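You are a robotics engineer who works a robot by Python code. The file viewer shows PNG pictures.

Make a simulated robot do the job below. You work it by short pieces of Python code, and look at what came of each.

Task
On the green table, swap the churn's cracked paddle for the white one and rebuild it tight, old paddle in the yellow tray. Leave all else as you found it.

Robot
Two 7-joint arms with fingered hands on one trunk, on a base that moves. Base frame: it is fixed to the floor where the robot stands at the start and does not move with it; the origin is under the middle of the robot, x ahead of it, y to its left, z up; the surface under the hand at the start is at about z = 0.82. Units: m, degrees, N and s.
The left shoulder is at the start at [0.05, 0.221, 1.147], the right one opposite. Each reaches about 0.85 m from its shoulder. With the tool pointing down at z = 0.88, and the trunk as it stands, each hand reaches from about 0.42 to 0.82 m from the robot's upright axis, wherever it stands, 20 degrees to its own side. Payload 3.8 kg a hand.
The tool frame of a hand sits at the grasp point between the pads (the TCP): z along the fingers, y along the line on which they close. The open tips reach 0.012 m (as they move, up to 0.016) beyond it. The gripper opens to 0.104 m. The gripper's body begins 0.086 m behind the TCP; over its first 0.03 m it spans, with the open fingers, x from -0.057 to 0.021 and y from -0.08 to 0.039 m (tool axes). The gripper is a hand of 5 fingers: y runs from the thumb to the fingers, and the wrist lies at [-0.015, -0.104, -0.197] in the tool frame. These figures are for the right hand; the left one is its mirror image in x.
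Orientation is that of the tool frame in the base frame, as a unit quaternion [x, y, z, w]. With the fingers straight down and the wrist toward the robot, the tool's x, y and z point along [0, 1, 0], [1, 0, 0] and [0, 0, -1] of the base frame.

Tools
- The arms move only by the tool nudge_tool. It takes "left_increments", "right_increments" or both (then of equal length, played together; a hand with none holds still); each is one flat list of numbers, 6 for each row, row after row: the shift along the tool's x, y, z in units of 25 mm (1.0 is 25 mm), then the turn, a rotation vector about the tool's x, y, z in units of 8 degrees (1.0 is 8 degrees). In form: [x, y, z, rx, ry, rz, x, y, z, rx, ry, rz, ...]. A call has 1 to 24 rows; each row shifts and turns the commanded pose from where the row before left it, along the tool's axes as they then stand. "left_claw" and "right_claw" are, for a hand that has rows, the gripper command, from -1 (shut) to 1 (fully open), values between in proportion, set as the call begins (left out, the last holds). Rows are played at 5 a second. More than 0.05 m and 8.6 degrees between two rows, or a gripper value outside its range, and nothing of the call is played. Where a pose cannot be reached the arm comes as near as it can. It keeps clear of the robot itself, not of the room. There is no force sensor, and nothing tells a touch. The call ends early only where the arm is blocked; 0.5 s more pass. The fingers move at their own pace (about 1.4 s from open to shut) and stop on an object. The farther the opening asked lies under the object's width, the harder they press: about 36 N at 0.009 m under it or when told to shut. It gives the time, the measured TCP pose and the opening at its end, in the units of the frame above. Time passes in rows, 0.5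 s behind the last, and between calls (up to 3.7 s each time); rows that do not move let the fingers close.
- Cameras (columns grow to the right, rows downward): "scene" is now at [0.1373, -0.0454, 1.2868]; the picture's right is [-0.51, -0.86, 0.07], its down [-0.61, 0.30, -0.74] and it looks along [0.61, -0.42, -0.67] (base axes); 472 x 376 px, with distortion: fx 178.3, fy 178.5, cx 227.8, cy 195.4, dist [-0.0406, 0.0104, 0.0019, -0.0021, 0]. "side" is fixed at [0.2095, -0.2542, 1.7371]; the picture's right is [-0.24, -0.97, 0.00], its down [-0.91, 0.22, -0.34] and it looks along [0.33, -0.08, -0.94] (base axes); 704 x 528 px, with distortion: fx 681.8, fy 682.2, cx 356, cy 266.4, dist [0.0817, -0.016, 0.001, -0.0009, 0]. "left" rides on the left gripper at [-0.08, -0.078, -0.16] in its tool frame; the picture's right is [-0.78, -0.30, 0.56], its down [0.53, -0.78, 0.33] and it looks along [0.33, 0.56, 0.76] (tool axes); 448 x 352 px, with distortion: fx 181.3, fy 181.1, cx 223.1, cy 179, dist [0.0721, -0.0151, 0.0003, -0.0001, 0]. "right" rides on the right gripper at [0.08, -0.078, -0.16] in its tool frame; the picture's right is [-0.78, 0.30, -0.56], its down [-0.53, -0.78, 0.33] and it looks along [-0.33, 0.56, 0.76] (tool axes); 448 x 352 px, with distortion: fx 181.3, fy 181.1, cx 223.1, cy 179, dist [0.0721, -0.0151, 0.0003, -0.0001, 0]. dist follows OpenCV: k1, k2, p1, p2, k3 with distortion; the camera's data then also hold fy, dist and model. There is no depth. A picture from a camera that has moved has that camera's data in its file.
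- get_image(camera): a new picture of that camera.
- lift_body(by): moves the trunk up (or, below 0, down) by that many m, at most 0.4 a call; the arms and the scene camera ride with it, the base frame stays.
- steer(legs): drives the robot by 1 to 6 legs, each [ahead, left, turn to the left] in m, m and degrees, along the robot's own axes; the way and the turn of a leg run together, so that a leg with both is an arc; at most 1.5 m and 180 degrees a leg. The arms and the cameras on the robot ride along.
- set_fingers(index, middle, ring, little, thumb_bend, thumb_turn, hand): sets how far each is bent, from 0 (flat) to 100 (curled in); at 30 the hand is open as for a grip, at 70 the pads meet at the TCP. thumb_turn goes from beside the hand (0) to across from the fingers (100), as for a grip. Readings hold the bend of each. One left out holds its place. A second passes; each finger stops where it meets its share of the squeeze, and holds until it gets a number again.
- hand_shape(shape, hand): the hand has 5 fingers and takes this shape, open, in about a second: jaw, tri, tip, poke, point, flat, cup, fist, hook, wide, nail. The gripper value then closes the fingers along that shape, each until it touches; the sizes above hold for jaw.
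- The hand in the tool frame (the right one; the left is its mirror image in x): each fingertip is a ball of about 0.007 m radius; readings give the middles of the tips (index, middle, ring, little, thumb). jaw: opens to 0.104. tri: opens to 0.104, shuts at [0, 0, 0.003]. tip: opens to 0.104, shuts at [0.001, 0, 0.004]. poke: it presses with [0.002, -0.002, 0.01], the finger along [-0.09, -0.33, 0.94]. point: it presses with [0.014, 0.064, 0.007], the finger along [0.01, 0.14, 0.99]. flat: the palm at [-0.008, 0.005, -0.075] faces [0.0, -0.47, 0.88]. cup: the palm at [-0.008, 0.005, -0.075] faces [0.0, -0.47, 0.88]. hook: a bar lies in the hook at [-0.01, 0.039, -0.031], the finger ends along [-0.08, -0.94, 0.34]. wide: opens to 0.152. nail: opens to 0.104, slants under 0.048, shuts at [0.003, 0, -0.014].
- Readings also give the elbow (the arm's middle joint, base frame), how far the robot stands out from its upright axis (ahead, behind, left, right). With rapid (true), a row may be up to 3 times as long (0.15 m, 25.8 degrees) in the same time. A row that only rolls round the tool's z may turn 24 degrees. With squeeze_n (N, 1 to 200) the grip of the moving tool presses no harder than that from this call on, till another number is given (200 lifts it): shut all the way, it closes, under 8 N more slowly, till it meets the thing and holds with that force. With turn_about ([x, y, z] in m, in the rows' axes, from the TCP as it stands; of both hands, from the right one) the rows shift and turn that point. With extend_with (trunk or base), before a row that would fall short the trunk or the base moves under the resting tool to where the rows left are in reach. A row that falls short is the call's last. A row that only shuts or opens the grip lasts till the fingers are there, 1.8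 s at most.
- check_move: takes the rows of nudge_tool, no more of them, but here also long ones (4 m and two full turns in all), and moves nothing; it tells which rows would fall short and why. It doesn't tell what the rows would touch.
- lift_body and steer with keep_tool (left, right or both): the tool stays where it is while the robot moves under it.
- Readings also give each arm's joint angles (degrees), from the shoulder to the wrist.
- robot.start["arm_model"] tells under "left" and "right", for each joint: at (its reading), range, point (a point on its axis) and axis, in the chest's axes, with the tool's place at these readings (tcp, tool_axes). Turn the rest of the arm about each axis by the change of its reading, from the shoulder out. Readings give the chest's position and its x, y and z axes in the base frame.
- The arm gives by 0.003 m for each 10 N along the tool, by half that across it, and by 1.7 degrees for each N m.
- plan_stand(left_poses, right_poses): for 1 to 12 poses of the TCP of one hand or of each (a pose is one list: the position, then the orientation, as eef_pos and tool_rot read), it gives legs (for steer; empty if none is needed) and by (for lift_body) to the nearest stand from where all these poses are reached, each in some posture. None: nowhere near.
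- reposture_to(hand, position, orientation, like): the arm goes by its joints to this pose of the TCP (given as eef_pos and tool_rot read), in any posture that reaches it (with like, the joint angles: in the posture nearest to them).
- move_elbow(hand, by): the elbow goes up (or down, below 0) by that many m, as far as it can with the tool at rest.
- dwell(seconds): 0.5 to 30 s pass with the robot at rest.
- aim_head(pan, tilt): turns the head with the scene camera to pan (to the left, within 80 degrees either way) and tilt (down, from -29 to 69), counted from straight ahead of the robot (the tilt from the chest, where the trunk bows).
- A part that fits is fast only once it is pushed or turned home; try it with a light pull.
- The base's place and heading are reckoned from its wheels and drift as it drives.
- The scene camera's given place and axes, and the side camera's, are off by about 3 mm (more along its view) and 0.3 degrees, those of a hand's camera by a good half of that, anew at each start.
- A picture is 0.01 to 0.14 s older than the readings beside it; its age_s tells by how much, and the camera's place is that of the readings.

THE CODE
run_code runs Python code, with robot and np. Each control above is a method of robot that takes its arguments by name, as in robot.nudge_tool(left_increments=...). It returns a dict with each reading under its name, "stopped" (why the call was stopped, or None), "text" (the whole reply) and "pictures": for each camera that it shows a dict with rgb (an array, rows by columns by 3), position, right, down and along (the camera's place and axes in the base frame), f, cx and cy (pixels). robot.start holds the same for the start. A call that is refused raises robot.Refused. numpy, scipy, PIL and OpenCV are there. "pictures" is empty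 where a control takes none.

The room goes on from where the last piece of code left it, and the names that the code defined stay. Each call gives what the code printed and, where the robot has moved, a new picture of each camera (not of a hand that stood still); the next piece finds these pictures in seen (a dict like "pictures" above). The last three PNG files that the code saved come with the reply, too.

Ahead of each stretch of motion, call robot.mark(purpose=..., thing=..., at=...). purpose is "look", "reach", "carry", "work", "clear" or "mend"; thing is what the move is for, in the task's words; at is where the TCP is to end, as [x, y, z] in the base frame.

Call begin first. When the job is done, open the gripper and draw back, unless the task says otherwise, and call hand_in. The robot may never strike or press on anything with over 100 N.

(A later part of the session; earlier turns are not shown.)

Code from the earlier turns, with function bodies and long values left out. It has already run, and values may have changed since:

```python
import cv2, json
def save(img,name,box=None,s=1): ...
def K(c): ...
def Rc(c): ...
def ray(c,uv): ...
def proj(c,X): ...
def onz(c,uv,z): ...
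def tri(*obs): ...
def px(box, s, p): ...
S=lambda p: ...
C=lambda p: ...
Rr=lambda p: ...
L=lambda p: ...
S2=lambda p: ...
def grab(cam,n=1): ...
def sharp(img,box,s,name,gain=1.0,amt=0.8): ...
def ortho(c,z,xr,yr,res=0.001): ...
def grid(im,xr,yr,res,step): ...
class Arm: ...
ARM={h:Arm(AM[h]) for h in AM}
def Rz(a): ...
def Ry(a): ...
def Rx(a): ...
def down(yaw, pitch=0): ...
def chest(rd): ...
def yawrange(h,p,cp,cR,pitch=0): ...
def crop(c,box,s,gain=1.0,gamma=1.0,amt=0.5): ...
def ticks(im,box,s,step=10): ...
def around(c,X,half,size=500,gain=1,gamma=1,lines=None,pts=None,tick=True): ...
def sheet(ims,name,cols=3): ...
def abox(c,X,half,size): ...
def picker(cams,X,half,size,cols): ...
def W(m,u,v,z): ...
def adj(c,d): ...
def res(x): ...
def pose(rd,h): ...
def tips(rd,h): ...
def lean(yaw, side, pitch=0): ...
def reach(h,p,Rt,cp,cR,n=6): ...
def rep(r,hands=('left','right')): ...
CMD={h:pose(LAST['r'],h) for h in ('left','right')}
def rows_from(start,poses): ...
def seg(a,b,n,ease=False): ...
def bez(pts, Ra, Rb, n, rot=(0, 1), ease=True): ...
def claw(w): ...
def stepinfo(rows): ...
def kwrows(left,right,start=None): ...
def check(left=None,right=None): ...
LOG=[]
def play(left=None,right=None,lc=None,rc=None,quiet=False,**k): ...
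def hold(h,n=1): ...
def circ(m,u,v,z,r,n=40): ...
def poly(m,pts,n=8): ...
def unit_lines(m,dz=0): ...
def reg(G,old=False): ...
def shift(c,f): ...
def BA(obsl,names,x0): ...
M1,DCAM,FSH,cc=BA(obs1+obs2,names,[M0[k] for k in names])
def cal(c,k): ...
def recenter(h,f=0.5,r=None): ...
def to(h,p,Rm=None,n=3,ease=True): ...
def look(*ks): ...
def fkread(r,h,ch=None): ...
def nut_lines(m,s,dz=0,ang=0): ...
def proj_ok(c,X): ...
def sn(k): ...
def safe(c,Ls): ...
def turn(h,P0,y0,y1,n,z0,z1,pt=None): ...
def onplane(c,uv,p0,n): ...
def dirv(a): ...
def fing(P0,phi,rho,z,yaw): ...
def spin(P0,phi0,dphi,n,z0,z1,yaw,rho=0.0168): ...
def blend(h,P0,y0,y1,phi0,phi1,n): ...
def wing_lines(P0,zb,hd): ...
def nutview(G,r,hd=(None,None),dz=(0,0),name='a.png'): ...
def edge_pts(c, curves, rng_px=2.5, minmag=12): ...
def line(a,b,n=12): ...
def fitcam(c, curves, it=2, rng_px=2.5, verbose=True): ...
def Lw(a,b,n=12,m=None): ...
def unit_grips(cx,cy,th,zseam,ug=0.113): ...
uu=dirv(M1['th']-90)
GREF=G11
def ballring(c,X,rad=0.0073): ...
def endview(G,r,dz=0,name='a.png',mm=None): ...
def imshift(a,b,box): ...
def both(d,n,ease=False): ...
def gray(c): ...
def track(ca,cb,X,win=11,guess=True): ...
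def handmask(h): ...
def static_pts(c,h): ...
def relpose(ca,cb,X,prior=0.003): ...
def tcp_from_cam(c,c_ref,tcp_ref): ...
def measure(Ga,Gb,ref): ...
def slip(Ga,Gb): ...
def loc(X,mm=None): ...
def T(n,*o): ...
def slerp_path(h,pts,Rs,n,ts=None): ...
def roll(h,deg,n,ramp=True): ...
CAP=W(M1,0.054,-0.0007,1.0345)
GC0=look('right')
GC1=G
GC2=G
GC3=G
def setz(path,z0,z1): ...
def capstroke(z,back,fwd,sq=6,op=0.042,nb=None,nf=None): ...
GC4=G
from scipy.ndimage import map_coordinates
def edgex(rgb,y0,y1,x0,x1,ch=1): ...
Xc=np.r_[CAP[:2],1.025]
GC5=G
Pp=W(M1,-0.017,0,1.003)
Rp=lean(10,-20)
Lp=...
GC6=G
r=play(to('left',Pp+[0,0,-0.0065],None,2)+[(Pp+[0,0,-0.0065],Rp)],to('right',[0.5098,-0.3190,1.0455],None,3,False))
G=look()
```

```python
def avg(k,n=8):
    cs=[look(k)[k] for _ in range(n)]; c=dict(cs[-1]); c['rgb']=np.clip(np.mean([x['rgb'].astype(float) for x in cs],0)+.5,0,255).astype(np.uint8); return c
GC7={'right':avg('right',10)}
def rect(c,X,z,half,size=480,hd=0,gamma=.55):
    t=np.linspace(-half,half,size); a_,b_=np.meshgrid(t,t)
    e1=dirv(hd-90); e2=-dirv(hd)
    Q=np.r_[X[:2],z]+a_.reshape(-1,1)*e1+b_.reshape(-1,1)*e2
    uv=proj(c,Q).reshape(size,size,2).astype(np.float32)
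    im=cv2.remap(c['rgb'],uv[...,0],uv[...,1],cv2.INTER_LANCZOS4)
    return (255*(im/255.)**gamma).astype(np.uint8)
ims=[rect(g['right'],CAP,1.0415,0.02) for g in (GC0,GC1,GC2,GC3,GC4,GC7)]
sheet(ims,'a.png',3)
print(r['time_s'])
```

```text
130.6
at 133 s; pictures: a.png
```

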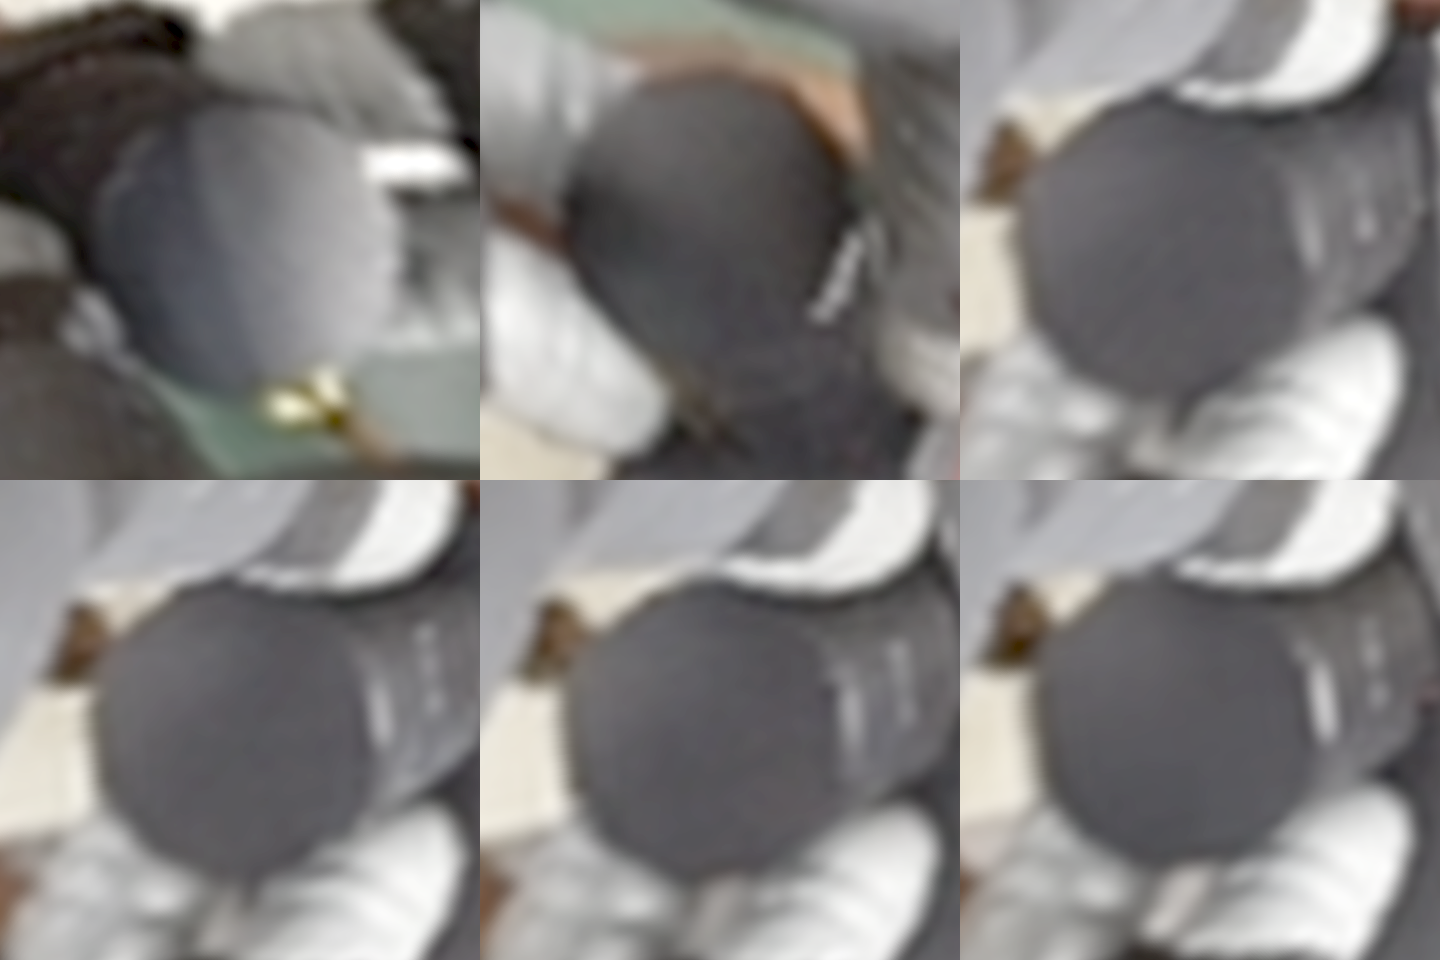

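```python
def edge_area(rgb,ys,xc,w=3,ch=1,g=1.0):
    out=[]
    for y in ys:
        v=(rgb[y,xc-w:xc+w+1,ch].astype(float)/255)**g
        a_,b_=v[0],v[-1]; fr=((v-b_)/(a_-b_)).sum()
        out.append(xc-w-0.5+fr)
    return np.array(out)
for gm in (1.0,2.2):
  for nm,g in (('GC2',GC2),('GC3',GC3),('GC4',GC4),('GC5',GC5),('GC6',GC6),('GC7',GC7)):
    rgb=g['right']['rgb']
    ys=np.arange(216,227); h_=edge_area(rgb,ys,191,3,1,gm); pf=np.polyfit(ys,h_,2); yh=-pf[1]/2/pf[0]; xh=np.polyval(pf,yh)
    ys2=np.arange(211,219); c_=edge_area(rgb,ys2,233,3,1,gm); 
    # cover edge (top) for the y shift, stud for x shift
    st=imshift(GC2['right']['rgb'],rgb,(146,210,168,230))[0]
    print(gm,nm,'hub x %.2f y %.2f'%(xh,yh),'cap',c_.round(2),'mean %.2f'%c_.mean(),'diff %.2f'%(c_.mean()-xh),'stud',st)
```

```text
1.0 GC2 hub x 190.90 y 220.30 cap [233.48 233.46 233.54 233.64 233.83 233.95 233.87 233.81] mean 233.70 diff 42.80 stud [0. 0.]
1.0 GC3 hub x 190.98 y 220.27 cap [233.22 233.25 233.31 233.37 233.56 233.5  233.41 233.22] mean 233.36 diff 42.37 stud [0.2  0.18]
1.0 GC4 hub x 190.46 y 221.05 cap [233.21 233.33 233.35 233.48 233.45 233.52 233.51 233.41] mean 233.41 diff 42.95 stud [-0.54  0.59]
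1.0 GC5 hub x 190.41 y 220.81 cap [233.22 233.27 233.3  233.32 233.36 233.5  233.41 233.14] mean 233.32 diff 42.90 stud [-0.59  0.28]
1.0 GC6 hub x 190.48 y 220.73 cap [233.26 233.24 233.35 233.43 233.41 233.38 233.4  233.15] mean 233.33 diff 42.85 stud [-0.48 -0.21]
1.0 GC7 hub x 190.07 y 221.36 cap [232.58 232.61 232.59 232.62 232.75 232.81 232.85 232.76] mean 232.70 diff 42.63 stud [-1.08  0.42]
2.2 GC2 hub x 190.64 y 220.26 cap [233.68 233.69 233.8  233.88 234.07 234.18 234.13 234.08] mean 233.94 diff 43.29 stud [0. 0.]
2.2 GC3 hub x 190.73 y 220.25 cap [233.35 233.35 233.5  233.56 233.76 233.68 233.57 233.42] mean 233.52 diff 42.80 stud [0.2  0.18]
2.2 GC4 hub x 190.28 y 220.90 cap [233.36 233.51 233.55 233.69 233.68 233.77 233.73 233.62] mean 233.61 diff 43.33 stud [-0.54  0.59]
2.2 GC5 hub x 190.24 y 220.57 cap [233.36 233.41 233.5  233.51 233.54 233.71 233.6  233.37] mean 233.50 diff 43.26 stud [-0.59  0.28]
2.2 GC6 hub x 190.32 y 220.56 cap [233.34 233.34 233.49 233.57 233.53 233.47 233.53 233.36] mean 233.46 diff 43.13 stud [-0.48 -0.21]
2.2 GC7 hub x 189.87 y 221.21 cap [232.78 232.78 232.75 232.76 232.91 232.97 233.04 232.97] mean 232.87 diff 43.00 stud [-1.08  0.42]
at 133 s; pictures: none, as the robot has not moved
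```

```python
sv=[g['side']['rgb'].astype(float) for g in (GC5,GC6,G,GC4,GC3,GC2,GREF) if 'side' in g]
av=np.median(sv,0).astype(np.uint8)
def zoom(a,box,s,gamma=0.8):
    im=cv2.resize(a[box[1]:box[3],box[0]:box[2]],None,fx=s,fy=s,interpolation=cv2.INTER_LANCZOS4).astype(float)
    lo,hi=np.percentile(im,[0.5,99.8]); return (255*np.clip((im-lo)/(hi-lo),0,1)**gamma).astype(np.uint8)
sheet([zoom(av,(178,62,230,110),14),zoom(av,(226,58,278,106),14),zoom(av,(176,100,228,148+0),14),zoom(av,(176,120,228,168),14)],'a.png',2)
```

```text
at 133 s; pictures: a.png
```

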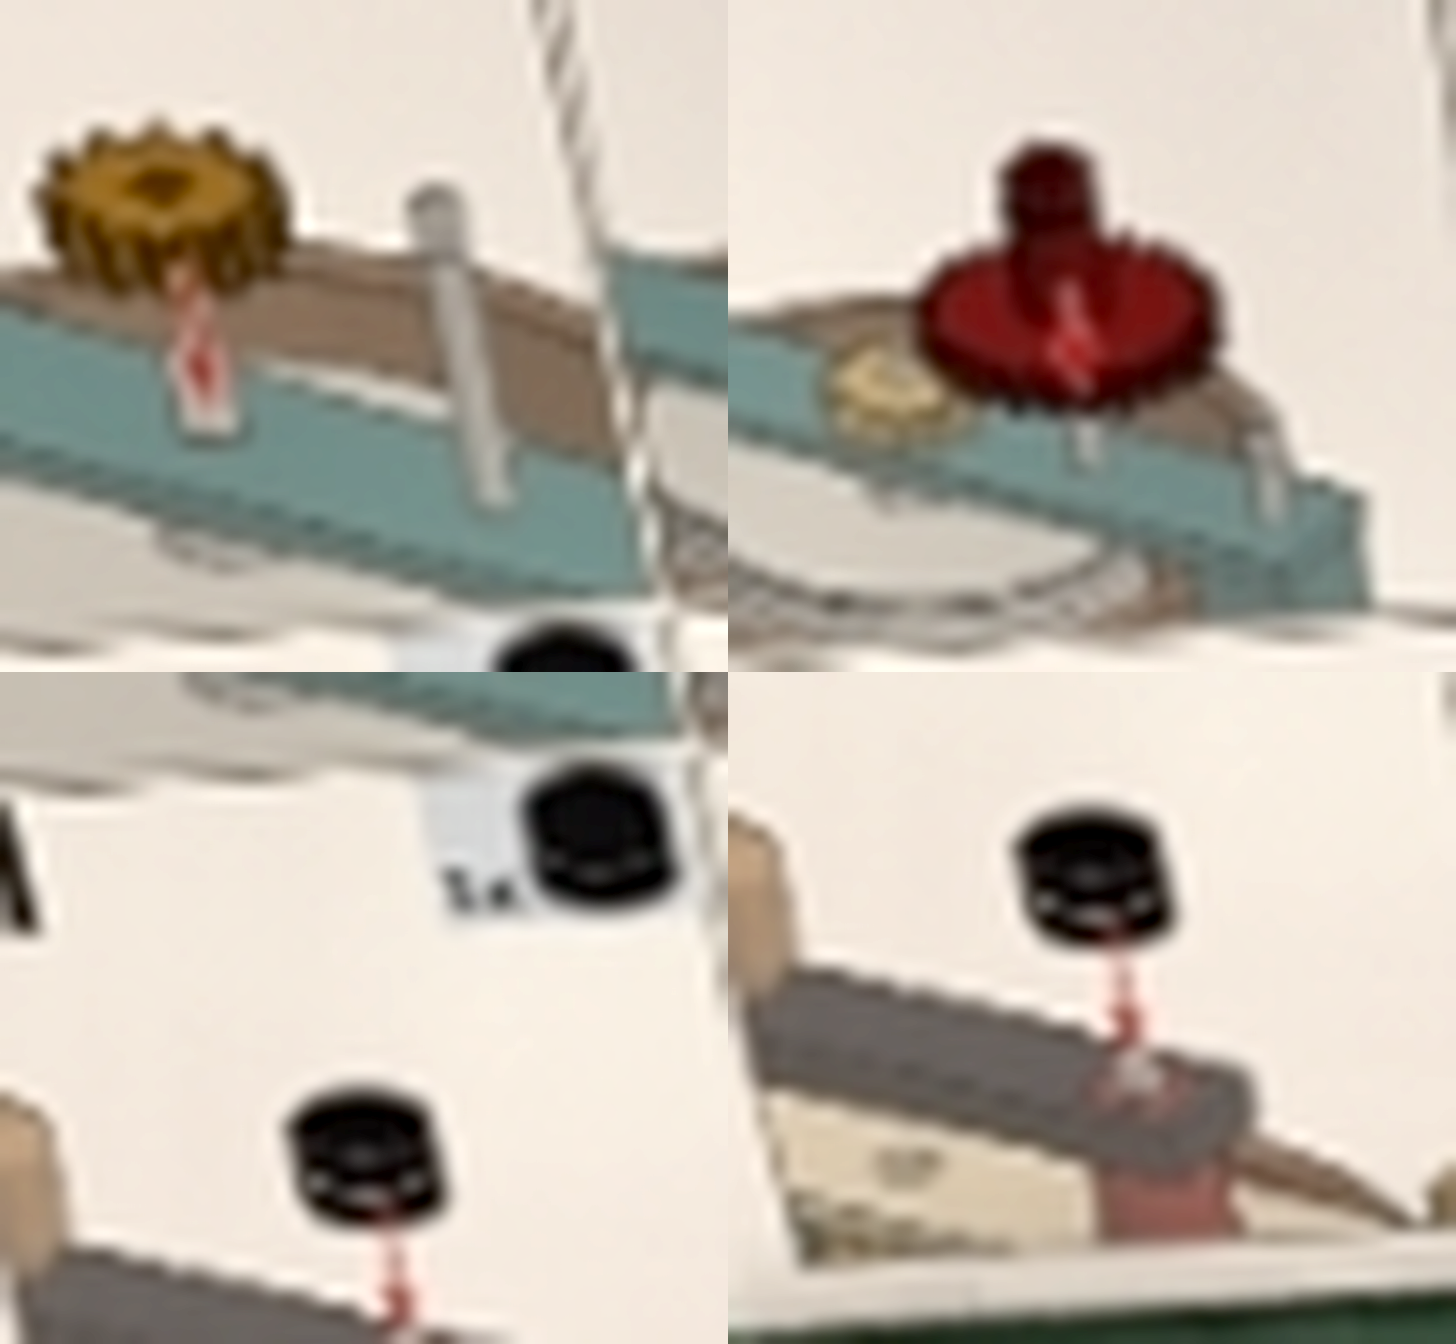

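```python
robot.mark(purpose='work',thing='cap',at=[0.5095,-0.3195,1.0495])
r=play(None,hold('right',1),rc=-1,squeeze_n=21); print(r['right_fingertips'])
r=play(to('left',Pp+[0,0,-0.0095],None,2)+[(Pp+[0,0,-0.0095],Rp)],to('right',[0.5095,-0.3195,1.0495],None,3,False))
print(r['right_fingertips'])
G=look()
sheet([crop(GC7['right'],(145,170,265,290),5,1,0.7),crop(G['right'],(145,170,265,290),5,1,0.7),around(GC6['scene'],Xc,0.09,600),around(G['scene'],Xc,0.09,600)],'a.png',2)
print(imshift(GC4['side']['rgb'],G['side']['rgb'],(375,200,412,240)))
```

```text
t 133.9 stopped None
  right cmd [ 0.5098 -0.319   1.0455] err mm [-1.4 -1.  -7. ] deg [0.  0.2 0.6] open 0.013 q [100, 28, -105, 51, 125, -115, -140] tips [0.008, 0.0127, 0.004] [-0.0009, -0.0175, 0.0025]
[[0.008, 0.0127, 0.004], [-0.0088, 0.0141, 0.0045], [-0.0248, -0.0039, -0.0646], [-0.0368, -0.0061, -0.071], [-0.0009, -0.0175, 0.0025]]
t 134.9 stopped None
  left cmd [ 0.498  -0.2487  0.9935] err mm [-1.3  0.5  9.7] deg [-0.3  0.  -0.4] open 0.0003 q [84, 9, -89, 93, 42, -77, 105] tips [-0.002, 0.0026, 0.004] [-0.0008, -0.0074, 0.005]
  right cmd [ 0.5095 -0.3195  1.0495] err mm [ -0.6  -0.9 -11.2] deg [0.2 0.1 0.6] open 0.0126 q [101, 28, -105, 51, 125, -115, -140] tips [0.0109, 0.0114, 0.0046] [-0.0019, -0.0176, 0.0028]
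[[0.0109, 0.0114, 0.0046], [-0.0077, 0.0146, 0.0033], [-0.0248, -0.0039, -0.0646], [-0.0368, -0.0061, -0.071], [-0.0019, -0.0176, 0.0028]]
(array([0.04, 0.05], dtype=float32), 1.0)
at 135 s; pictures: scene, side, a.png
```

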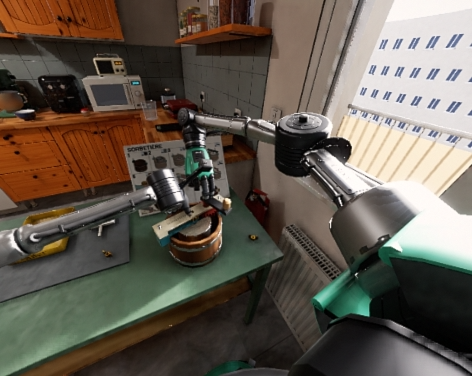

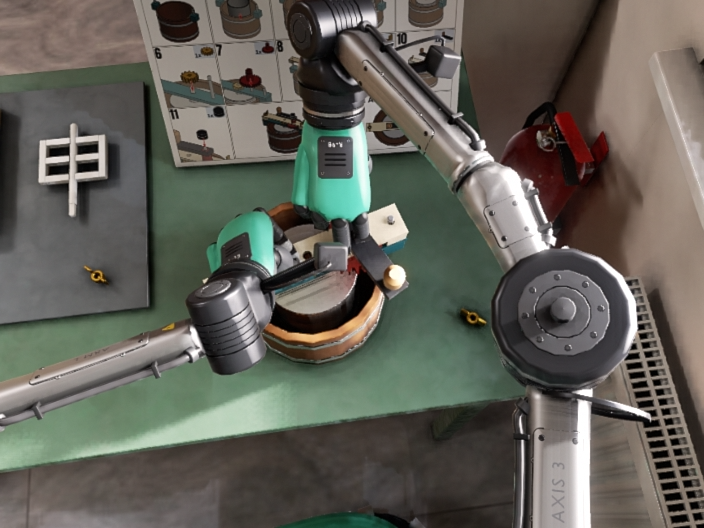

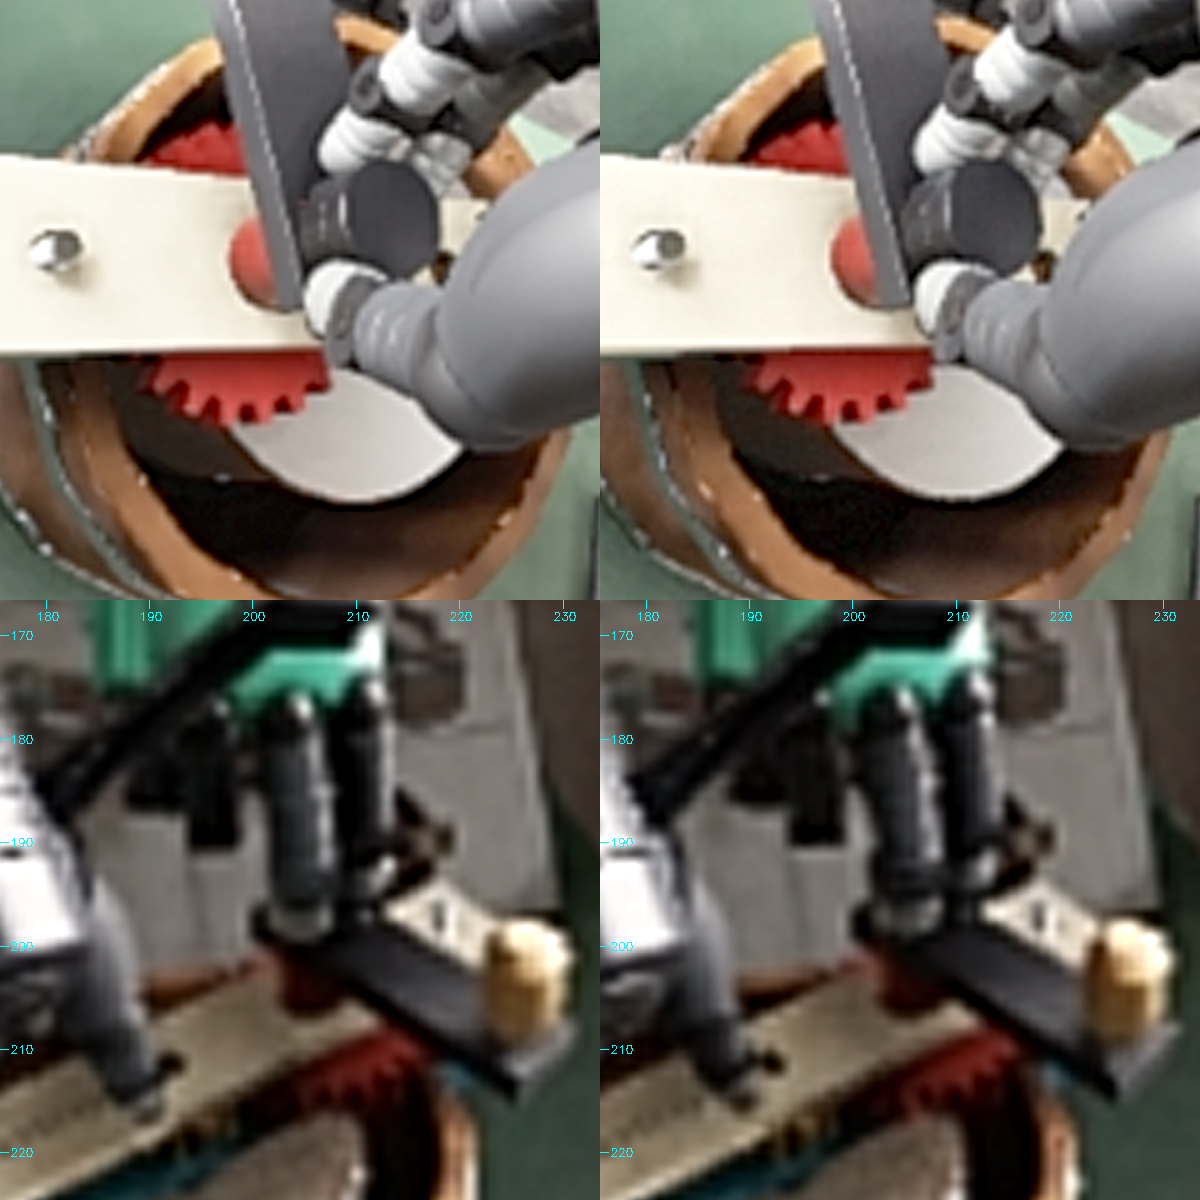

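```python
GC8=G
print(np.degrees(ARM['right'].rng).round(0).tolist())
pz=np.array([0.5095,-0.3200,1.0385])
rows=[(pz,down(165))]+[(pz,down(165+10*i)) for i in range(1,7)]
r=check(None,rows)
```

```text
[[-66.0, 170.0], [-23.0, 147.0], [-147.0, 147.0], [2.0, 144.0], [-164.0, 164.0], [-115.0, 115.0], [-172.0, 172.0]]
{'right_increments': (7, np.float64(11.0), np.float64(10.0))}
right hand would fall short: row 6, 7 (row 6: joint 6, 7 at its end (1 is at the shoulder); short by 0.002 m and 12.0 degrees; another posture of the arm reaches the last pose; with extend_with the robot looks for a place from which the rows are in reach)
right fingertips at the last pose, as now bent (base frame): [[0.508, -0.338, 1.034], [0.492, -0.327, 1.034], [0.493, -0.302, 1.103], [0.486, -0.292, 1.109], [0.519, -0.309, 1.035]]
at 137 s; pictures: scene, side
```

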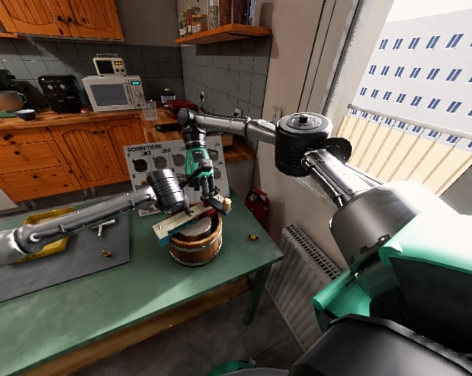

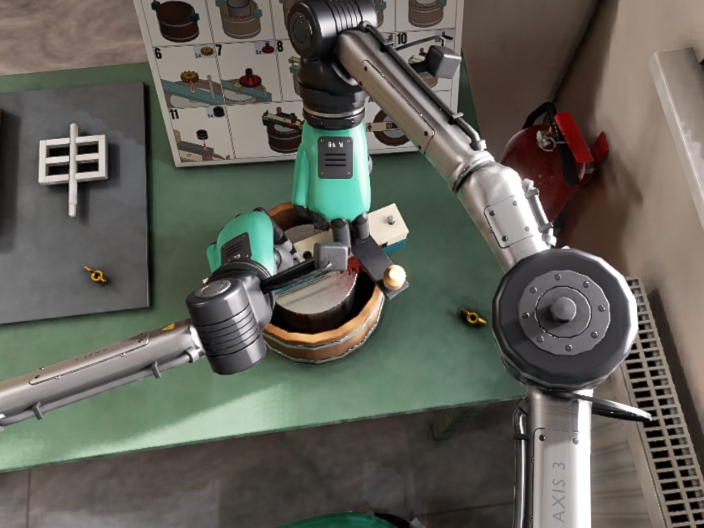

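```python
robot.mark(purpose='work',thing='cap',at=pz.tolist())
Rr=[(pz+[0,0,0.004],down(165)),(pz,down(165)),(pz,down(165))]+[(pz,down(165+a_)) for a_ in (4,11,19,26,31,33)]
Ll=[(Pp+[0,0,-0.004],Rp),(Pp+[0,0,0.004],Rp)]+bez([Pp+[0,0,0.004],Pp+[0,0.005,0.045],[0.48,-0.12,1.055],[0.47,-0.04,1.05]],Rp,down(10),7,rot=(0.3,1))
r=play(Ll,Rr); print(r['right_fingertips'], r['right_opening'])
G=look(); GC9=G
sheet([crop(GC8['right'],(145,150,285,290),5,1,0.7),crop(G['right'],(145,150,285,290),5,1,0.7),around(GC8['side'],Xc,0.12,700),around(G['side'],Xc,0.12,700)],'a.png',2)
```

```text
t 139.6 stopped None
  left cmd [ 0.47 -0.04  1.05] err mm [-1.7  2.5  0.6] deg [-0.2 -0.  -0.2] open 0.0003 q [94, 37, -87, 117, 54, -92, 89] tips [-0.002, 0.0026, 0.004] [-0.0001, -0.008, 0.0041]
  right cmd [ 0.5095 -0.32    1.0385] err mm [-0.6 -1.4 -0.6] deg [0.1 0.3 0.4] open 0.014 q [108, 22, -119, 55, 121, -116, -170] tips [0.0097, 0.0114, 0.0035] [-0.0035, -0.0172, 0.0022]
[[0.0097, 0.0114, 0.0035], [-0.0097, 0.0128, 0.0032], [-0.0248, -0.0039, -0.0646], [-0.0368, -0.0061, -0.071], [-0.0035, -0.0172, 0.0022]] 0.014
at 140 s; pictures: scene, right, left, side, a.png
```

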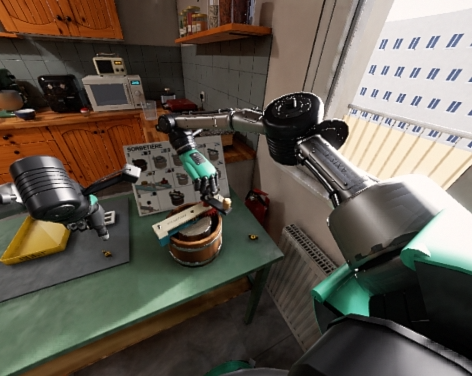

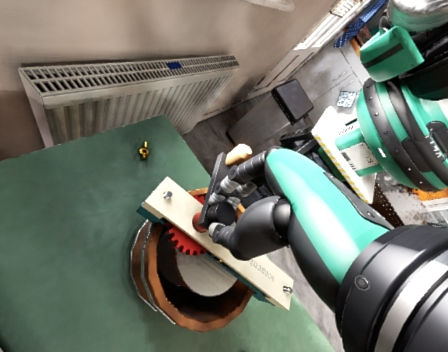

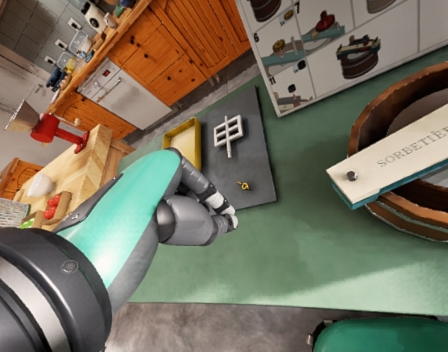

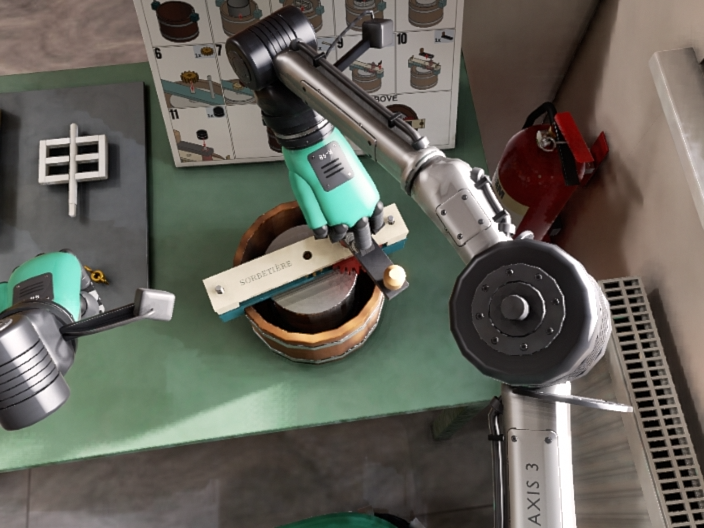

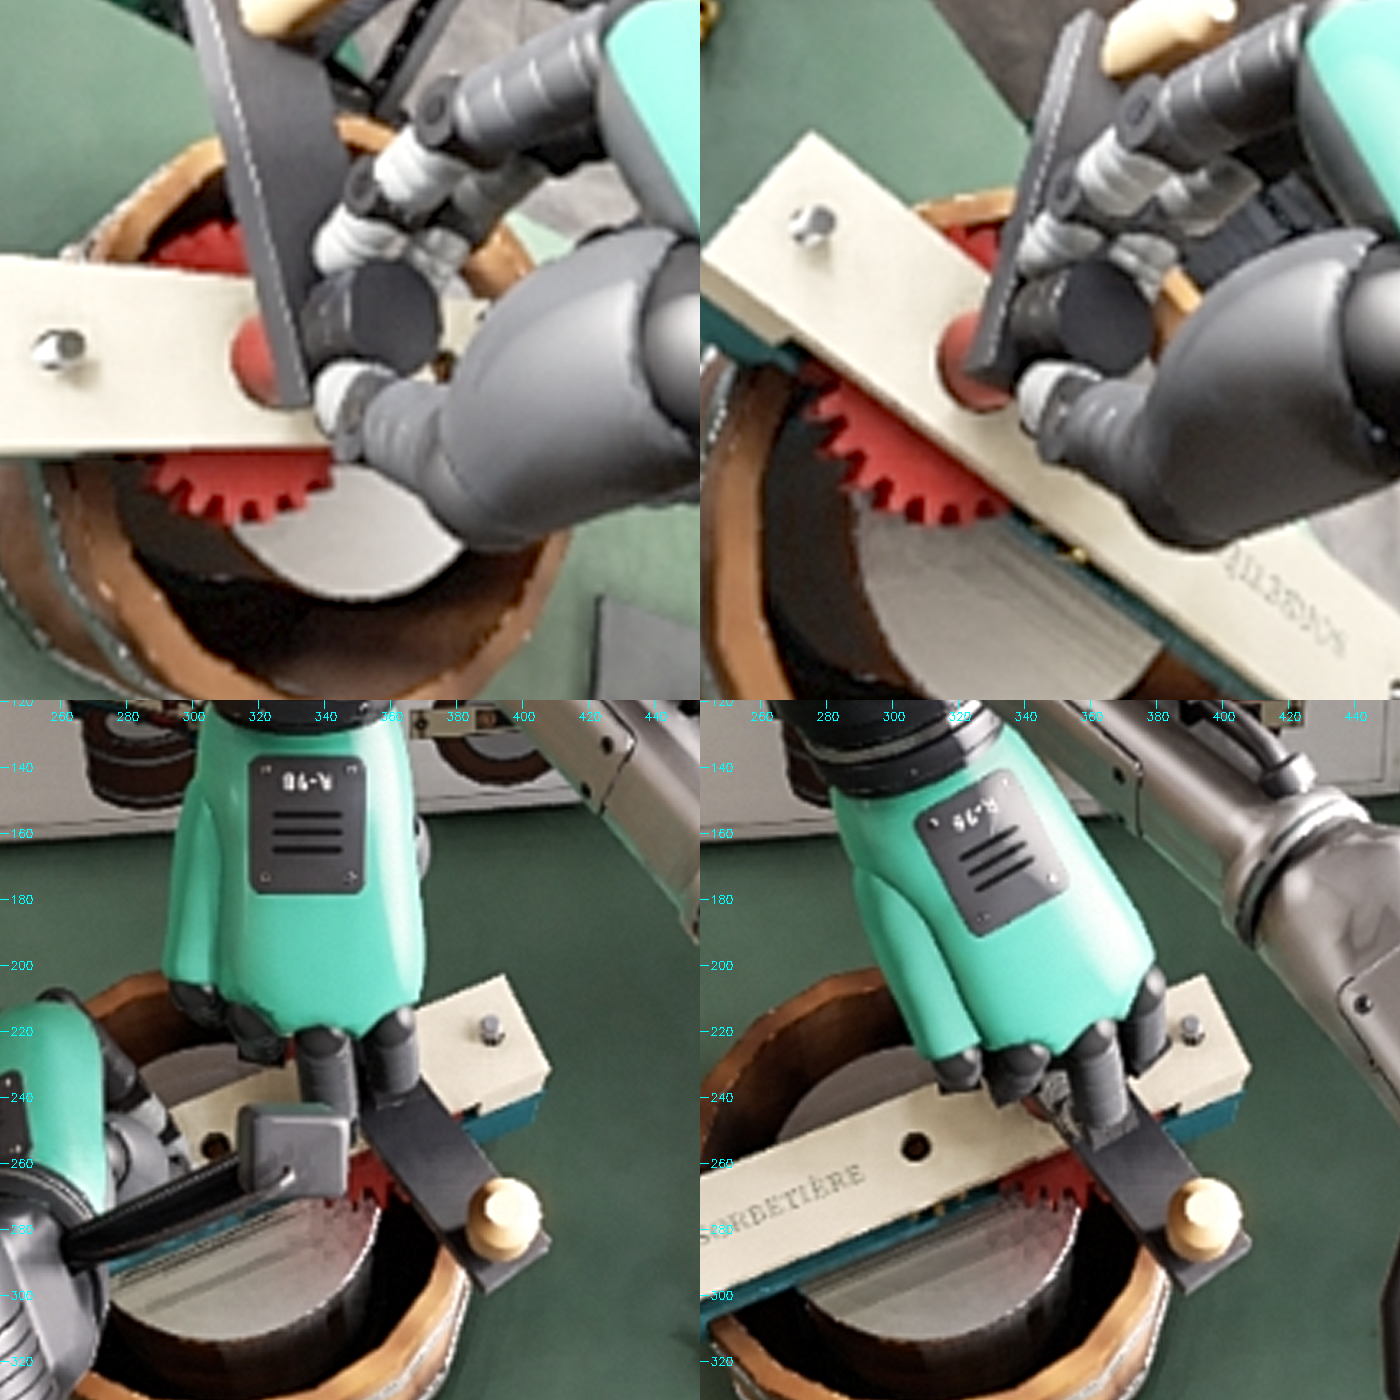

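```python
CAP=np.array([0.5095,-0.3205,CAP[2] if len(CAP)>2 else 1.03])
robot.mark(purpose='work',thing='cap',at=[0.5095,-0.3205,1.039])
def capstroke2(z,back,fwd,sq=8,op=0.042,dz=0.0,nb=None,nf=None):
    P=np.r_[CAP[:2],z]
    r=play(None,to('right',P,None,1)+[(P,Rm) for _,Rm in roll('right',back,nb or int(abs(back)/21)+2)],rc=claw(op),quiet=True)
    print('back err',(LOG[-1][3]).round(1),end=' ')
    r=play(None,hold('right'),rc=-1,squeeze_n=sq,quiet=True); print('grip',(LOG[-1][3]).round(1),r['right_fingertips'][0],r['right_fingertips'][1],r['right_fingertips'][4],r['time_s'])
    rows=roll('right',fwd,nf or int(abs(fwd)/17)+2); n=len(rows)
    r=play(None,[(p+[0,0,dz*(i+1)/n],Rm) for i,(p,Rm) in enumerate(rows)]); return r
r=capstroke2(1.0375,-298,298,dz=0.001)
G=look(); GC10=G
sheet([crop(GC9['right'],(175,180,255,260),9,1,0.6),crop(G['right'],(175,180,255,260),9,1,0.6),around(GC9['side'],Xc,0.12,720),around(G['side'],Xc,0.12,720)],'a.png',2)
```

```text
back err [-1.3 -1.4  1.3] grip [-2.1 -2.1 -0.1] [0.0086, 0.0132, 0.0041] [-0.0087, 0.0118, 0.0053] [0.0001, -0.0238, 0.0033] 145.5
t 149.8 stopped None
  right cmd [ 0.5095 -0.3205  1.0385] err mm [-3.2 -0.1 -0.4] deg [0.3 0.2 0.4] open 0.0163 q [108, 22, -120, 56, 122, -115, -170] tips [0.0093, 0.0099, 0.0046] [-0.0009, -0.0212, 0.0027]
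at 150 s; pictures: scene, side, a.png
```

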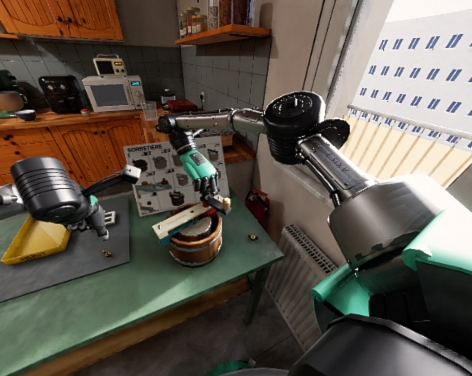

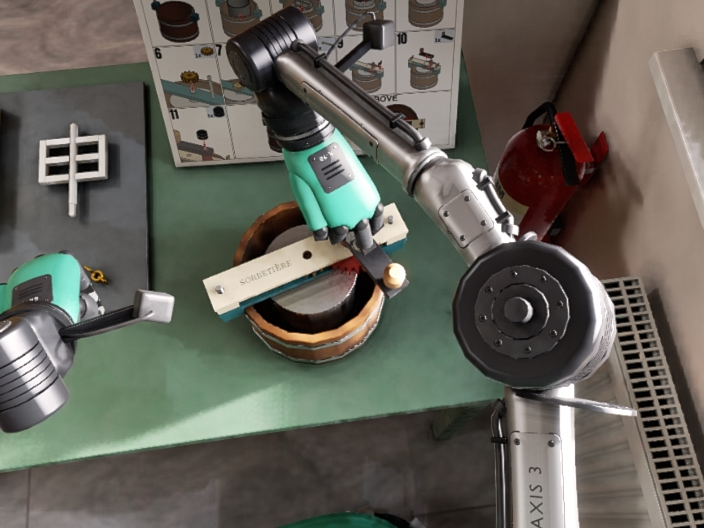

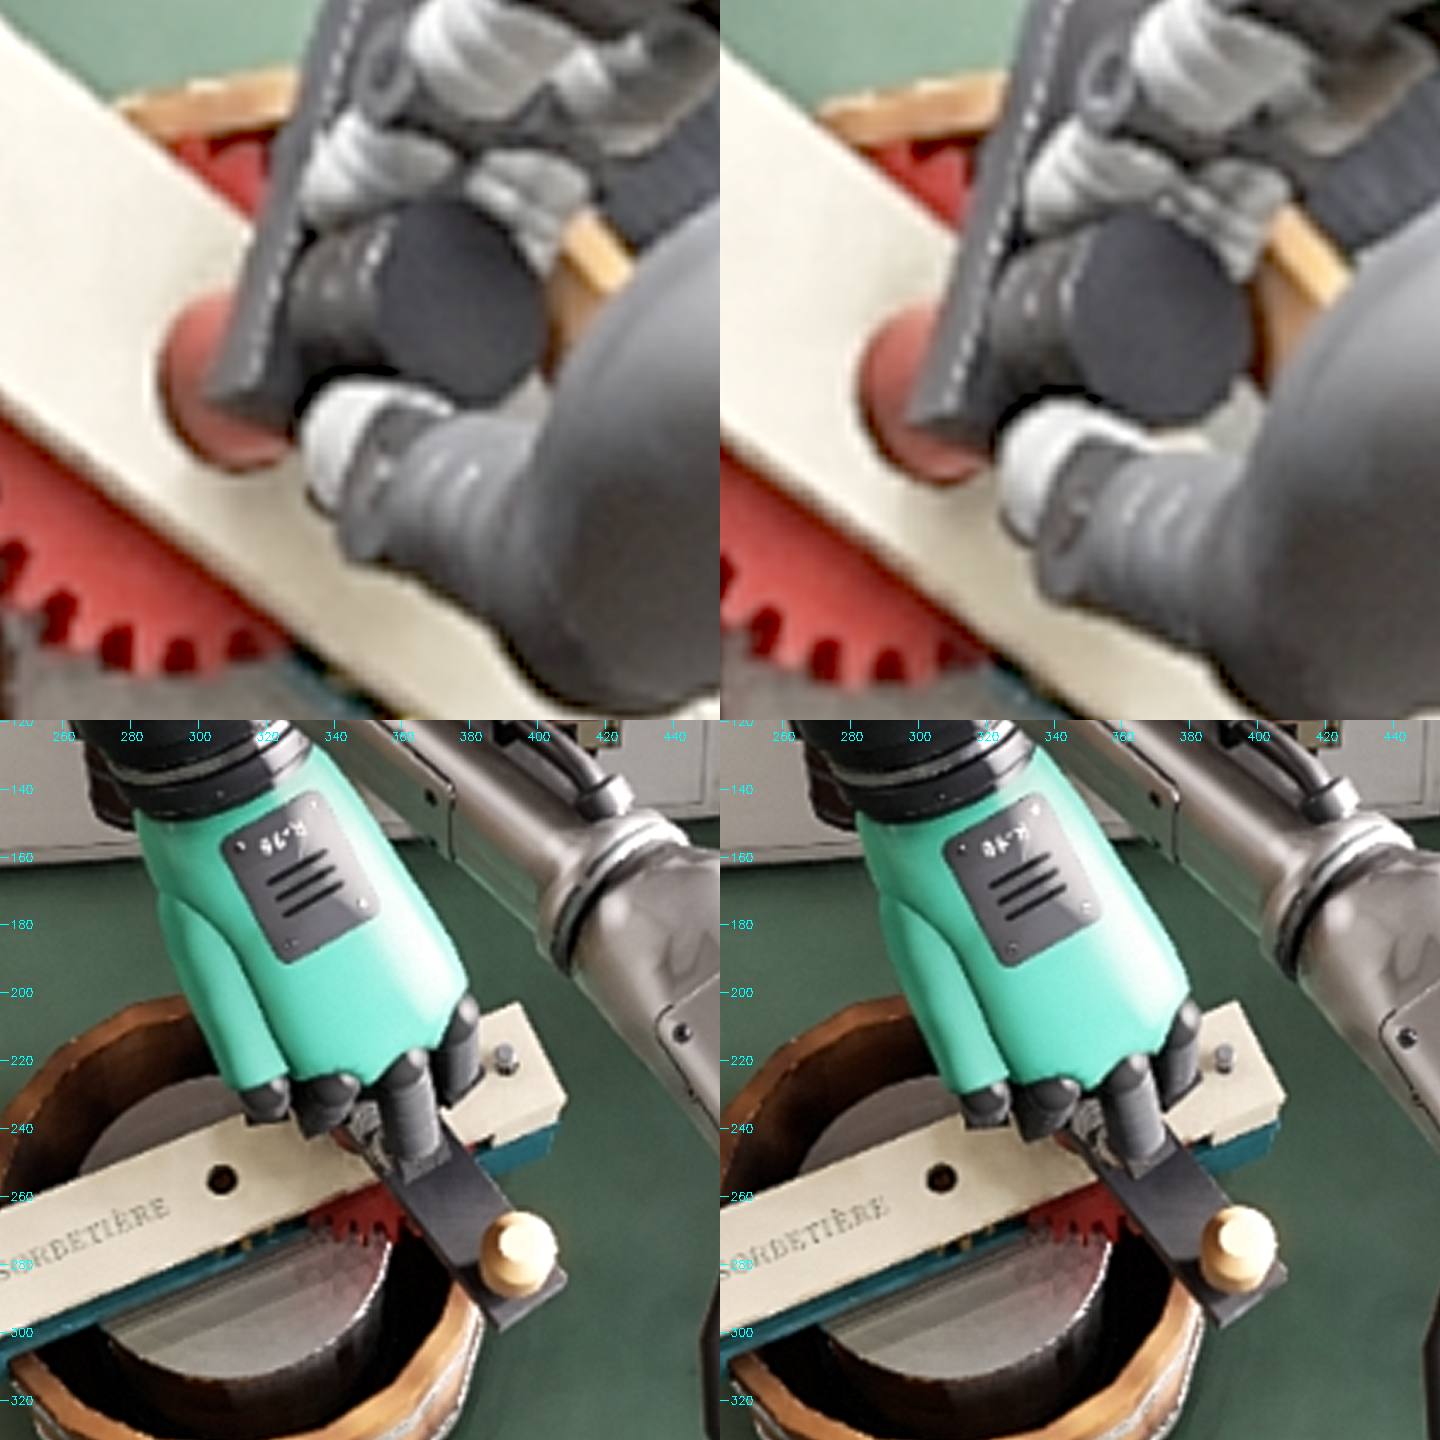

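```python
def capstroke3(z,back,fwd,sq=8,op=0.042,dz=0.0,oy=0.003,tail=None,nb=None,nf=None,y0=None):
    P=np.r_[CAP[:2],z]
    off=lambda Rm:Rm[:,1]*oy
    rows=to('right',P+off(CMD['right'][1]),None,1)+[(P+off(Rm),Rm) for _,Rm in roll('right',back,nb or int(abs(back)/21)+2)]
    r=play(None,rows,rc=claw(op),quiet=True)
    print('back err',(LOG[-1][3]).round(1),end=' ')
    r=play(None,hold('right'),rc=-1,squeeze_n=sq,quiet=True); print('grip',(LOG[-1][3]).round(1),r['right_fingertips'][0],r['right_fingertips'][1],r['right_fingertips'][4],r['time_s'])
    rows=roll('right',fwd,nf or int(abs(fwd)/17)+2); n=len(rows)
    rows=[(P+off(Rm)+[0,0,dz*(i+1)/n],Rm) for i,(p,Rm) in enumerate(rows)]
    if tail: rows+=[(rows[-1][0]+[0,0,t_],rows[-1][1]) for t_ in tail]
    r=play(None,rows); print(r['right_fingertips']); return r
CAP[:2]=[0.5092,-0.3198]
r=capstroke3(1.0385,-298,298,dz=0.001,oy=0.002,tail=[0.0025])
G=look(); GC11=G
sheet([crop(GC10['right'],(175,180,255,260),9,1,0.6),crop(G['right'],(175,180,255,260),9,1,0.6)],'a.png',2)
```

```text
back err [-1.6 -3.1  0.3] grip [-0.8 -3.8  0.7] [0.0095, 0.0112, 0.0035] [-0.0093, 0.008, 0.0043] [0.0003, -0.0263, 0.0028] 157.8
t 162.4 stopped None
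  right cmd [ 0.5073 -0.3204  1.042 ] err mm [-1.1  0.8 -0.8] deg [0.4 0.1 0.5] open 0.0145 q [108, 22, -120, 57, 122, -115, -170] tips [0.0084, 0.0096, 0.0043] [-0.0003, -0.0227, 0.0028]
[[0.0084, 0.0096, 0.0043], [-0.0093, 0.008, 0.0043], [-0.0252, -0.0046, -0.065], [-0.0376, -0.0049, -0.0715], [-0.0003, -0.0227, 0.0028]]
at 163 s; pictures: scene, side, a.png
```

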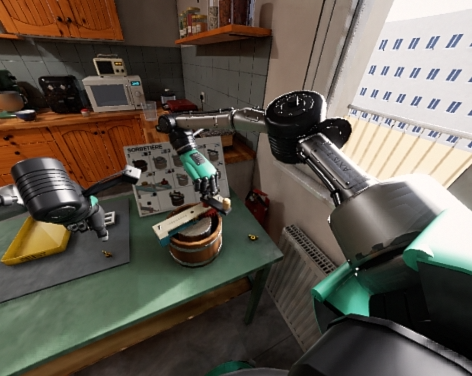

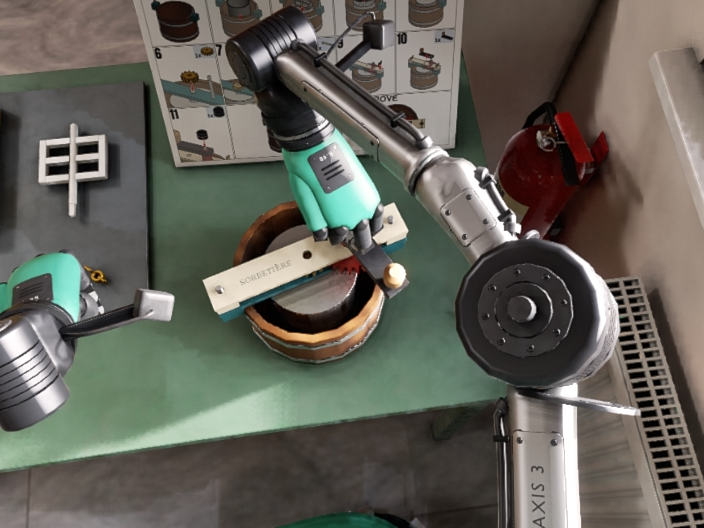

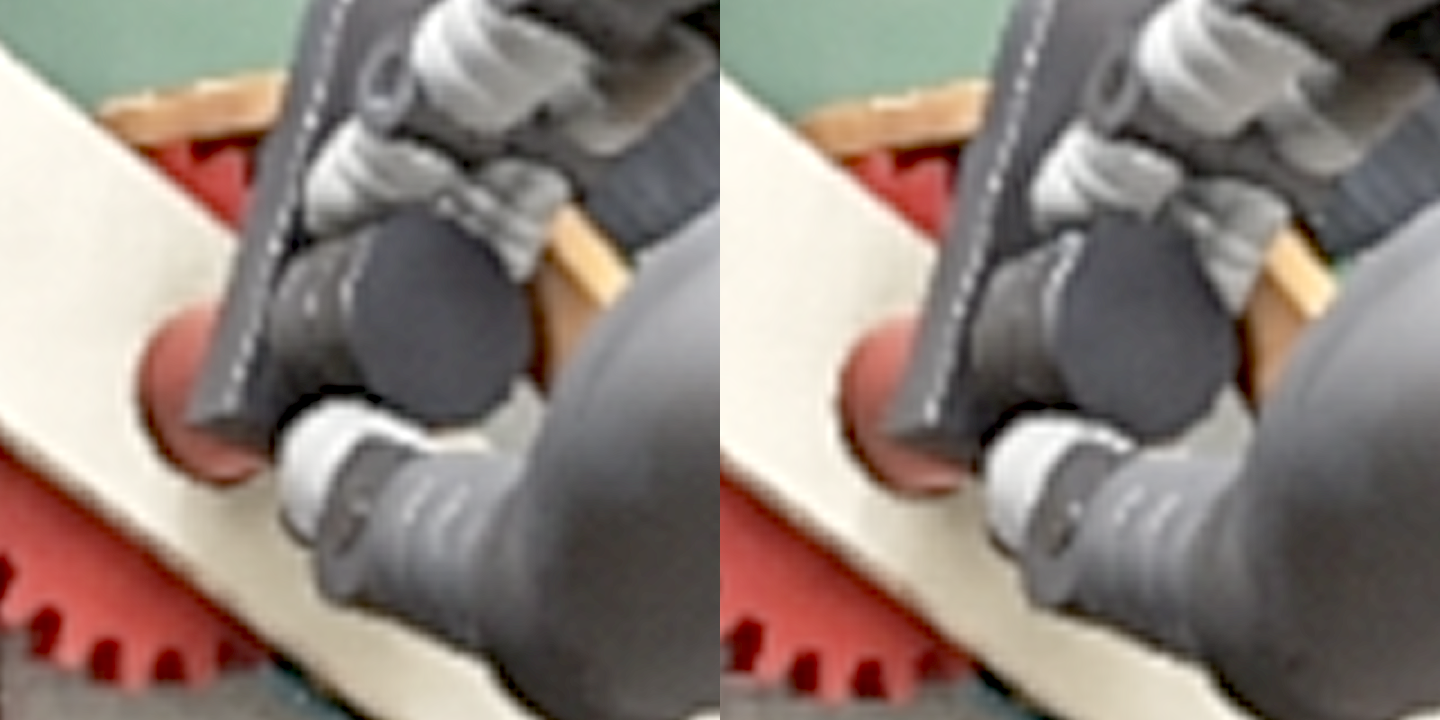

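```python
def radial_edge(c,ctr,z,r0,angs,span=0.004,ch=None,sign=0):
    g=c['rgb'].astype(float); g=g.mean(2) if ch is None else g[...,ch]
    out=[]
    t=np.linspace(-span,span,41)
    for a_ in angs:
        Q=np.r_[ctr[:2],z]+np.outer(r0+t,dirv(a_)); uv=proj(c,Q)
        v=map_coordinates(g,[uv[:,1],uv[:,0]],order=3); d=np.gradient(v); d=np.abs(d) if sign==0 else d*sign
        k=d.argmax(); lo=max(k-4,0); hi=min(k+5,41); w=np.clip(d[lo:hi],0,None)**2
        out.append((r0+(t[lo:hi]*w).sum()/w.sum(),d[k]))
    return np.array(out)
def capheight(c,show=None):
    d=c['position'][:2]-CAP[:2]; hd=np.degrees(np.arctan2(d[1],d[0]))
    a1=hd+np.linspace(-25,25,11); e1=radial_edge(c,CAP,0.9913,0.0135,a1,0.004,1,+1)
    a2=hd+180+np.linspace(-12,30,8); e2=radial_edge(c,CAP,1.0415,0.012,a2,0.004,0,+1)
    near=np.mean(e1[:,0]); far=np.mean(e2[:,0])   # hub edge toward the camera, cap edge away from it
    D=np.hypot(*d); H=c['position'][2]
    ax=D-(near-0.0135)                             # axis distance from the camera
    zc=H-(H-1.0415)*(ax+0.012)/(D+far)
    return round(zc,4),e1[:,0].round(4),e2[:,0].round(4)
for nm in ('GC2','GC3','GC4','GC5','GC6','GC7','GC8','GC9','GC10','GC11'):
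    o=capheight(globals()[nm]['right']); print(nm,o[0],(o[1]*1000).round(1),(o[2]*1000).round(1))
```

```text
GC2 1.0423 [10.  10.3 10.5 10.5 10.3 10.2 10.3 10.7 10.8 10.9 11.3] [15.8 15.8 15.7 15.7 15.7 15.6 15.5 15.1]
GC3 1.0427 [12.3 12.7 12.5 12.3 12.2 12.3 12.5 12.5 12.7 12.7 12.7] [14.1 14.4 14.4 14.  13.8 13.8 13.8 13.8]
GC4 1.0433 [12.  11.9 11.9 12.1 12.2 12.3 11.9 12.1 12.2 12.3 12.5] [14.8 15.2 15.2 15.2 15.  14.6 14.4 14.4]
GC5 1.0436 [11.3 11.3 11.4 11.5 11.6 11.7 11.5 11.5 11.7 11.7 11.9] [15.7 15.7 15.7 15.7 15.7 15.7 15.6 15.5]
GC6 1.0435 [11.5 11.5 11.5 11.5 11.7 11.5 11.3 11.4 11.4 11.7 11.8] [15.7 15.7 15.7 15.6 15.6 15.5 15.5 15.5]
GC7 1.0428 [11.  11.  11.3 11.5 11.7 11.8 12.1 12.5 12.5 12.5 12.9] [15.5 15.3 15.  14.8 14.4 14.  14.  13.9]
GC8 1.0424 [10.1 10.1 10.1 10.2 10.3 10.6 10.7 10.5 10.7 10.7 11.1] [15.8 15.9 15.9 15.8 15.8 15.7 15.4 15.4]
GC9 1.0432 [10.9 10.9 10.9 11.  11.1 11.1 11.1 11.1 11.3 11.3 11.5] [15.7 15.8 15.9 15.8 15.8 15.7 15.8 15.7]
GC10 1.0434 [11.1 11.3 11.5 11.7 11.9 12.3 12.5 12.7 13.1 13.2 13.3] [14.9 15.5 15.6 15.6 15.2 14.6 13.6 13.2]
GC11 1.0436 [11.1 11.1 11.1 11.3 11.7 11.8 11.9 12.3 12.7 12.7 13.1] [11.1 16.  15.9 15.8 15.8 15.9 15.8 15.8]
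at 163 s; pictures: none, as the robot has not moved
```

```python
def capheight(c,show=None):
    d=c['position'][:2]-CAP[:2]; hd=np.degrees(np.arctan2(d[1],d[0]))
    a1=hd+np.linspace(-25,25,11); e1=radial_edge(c,CAP,0.9913,0.0115,a1,0.004,1,+1)
    a2=hd+180+np.linspace(-15,15,7); e2=radial_edge(c,CAP,1.0415,0.0155,a2,0.005,0,+1)
    near=np.mean(e1[:,0]); far=np.median(e2[:,0])
    D=np.hypot(*d); H=c['position'][2]
    ax=D-(near-0.0135)
    zc=H-(H-1.0415)*(ax+0.012)/(D+far)
    return round(zc,4),e1[:,0].round(4),e2[:,0].round(4),H
for nm in ('GC2','GC3','GC4','GC5','GC6','GC7','GC8','GC9','GC10','GC11'):
    o=capheight(globals()[nm]['right']); print(nm,o[0],(o[1]*1000).mean().round(1),(o[2]*1000).round(1),o[3].round(4))
sheet([rect(g['right'],CAP,1.0415,0.025,500) for g in (GC2,GC4,GC8,GC9,GC10,GC11)],'a.png',3)
```

```text
GC2 1.0436 10.5 [16.8 17.1 16.8 16.7 16.4 16.3 16.1] 1.1973
GC3 1.0428 12.5 [14.  14.2 14.5 14.4 14.1 13.8 13.9] 1.1963
GC4 1.0435 12.1 [14.7 15.  15.1 15.2 15.2 15.1 14.8] 1.1951
GC5 1.0443 11.6 [15.9 16.2 16.4 16.4 16.4 16.1 16.1] 1.197
GC6 1.0439 11.5 [15.7 16.  16.2 16.2 15.9 15.7 15.7] 1.197
GC7 1.0432 11.9 [15.5 15.7 15.2 15.  14.7 14.6 14.2] 1.1976
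GC8 1.0442 10.5 [17.5 17.3 17.6 17.2 17.1 16.7 16.4] 1.1997
GC9 1.0451 11.1 [19.8 18.  17.6 17.4 17.  16.9 16.5] 1.1971
GC10 1.0447 12.2 [19.9 19.6 20.  15.8 15.8 15.5 14.9] 1.1991
GC11 1.0467 11.9 [20.2 18.  17.8 17.3 17.  16.5 19.7] 1.2007
at 163 s; pictures: a.png
```

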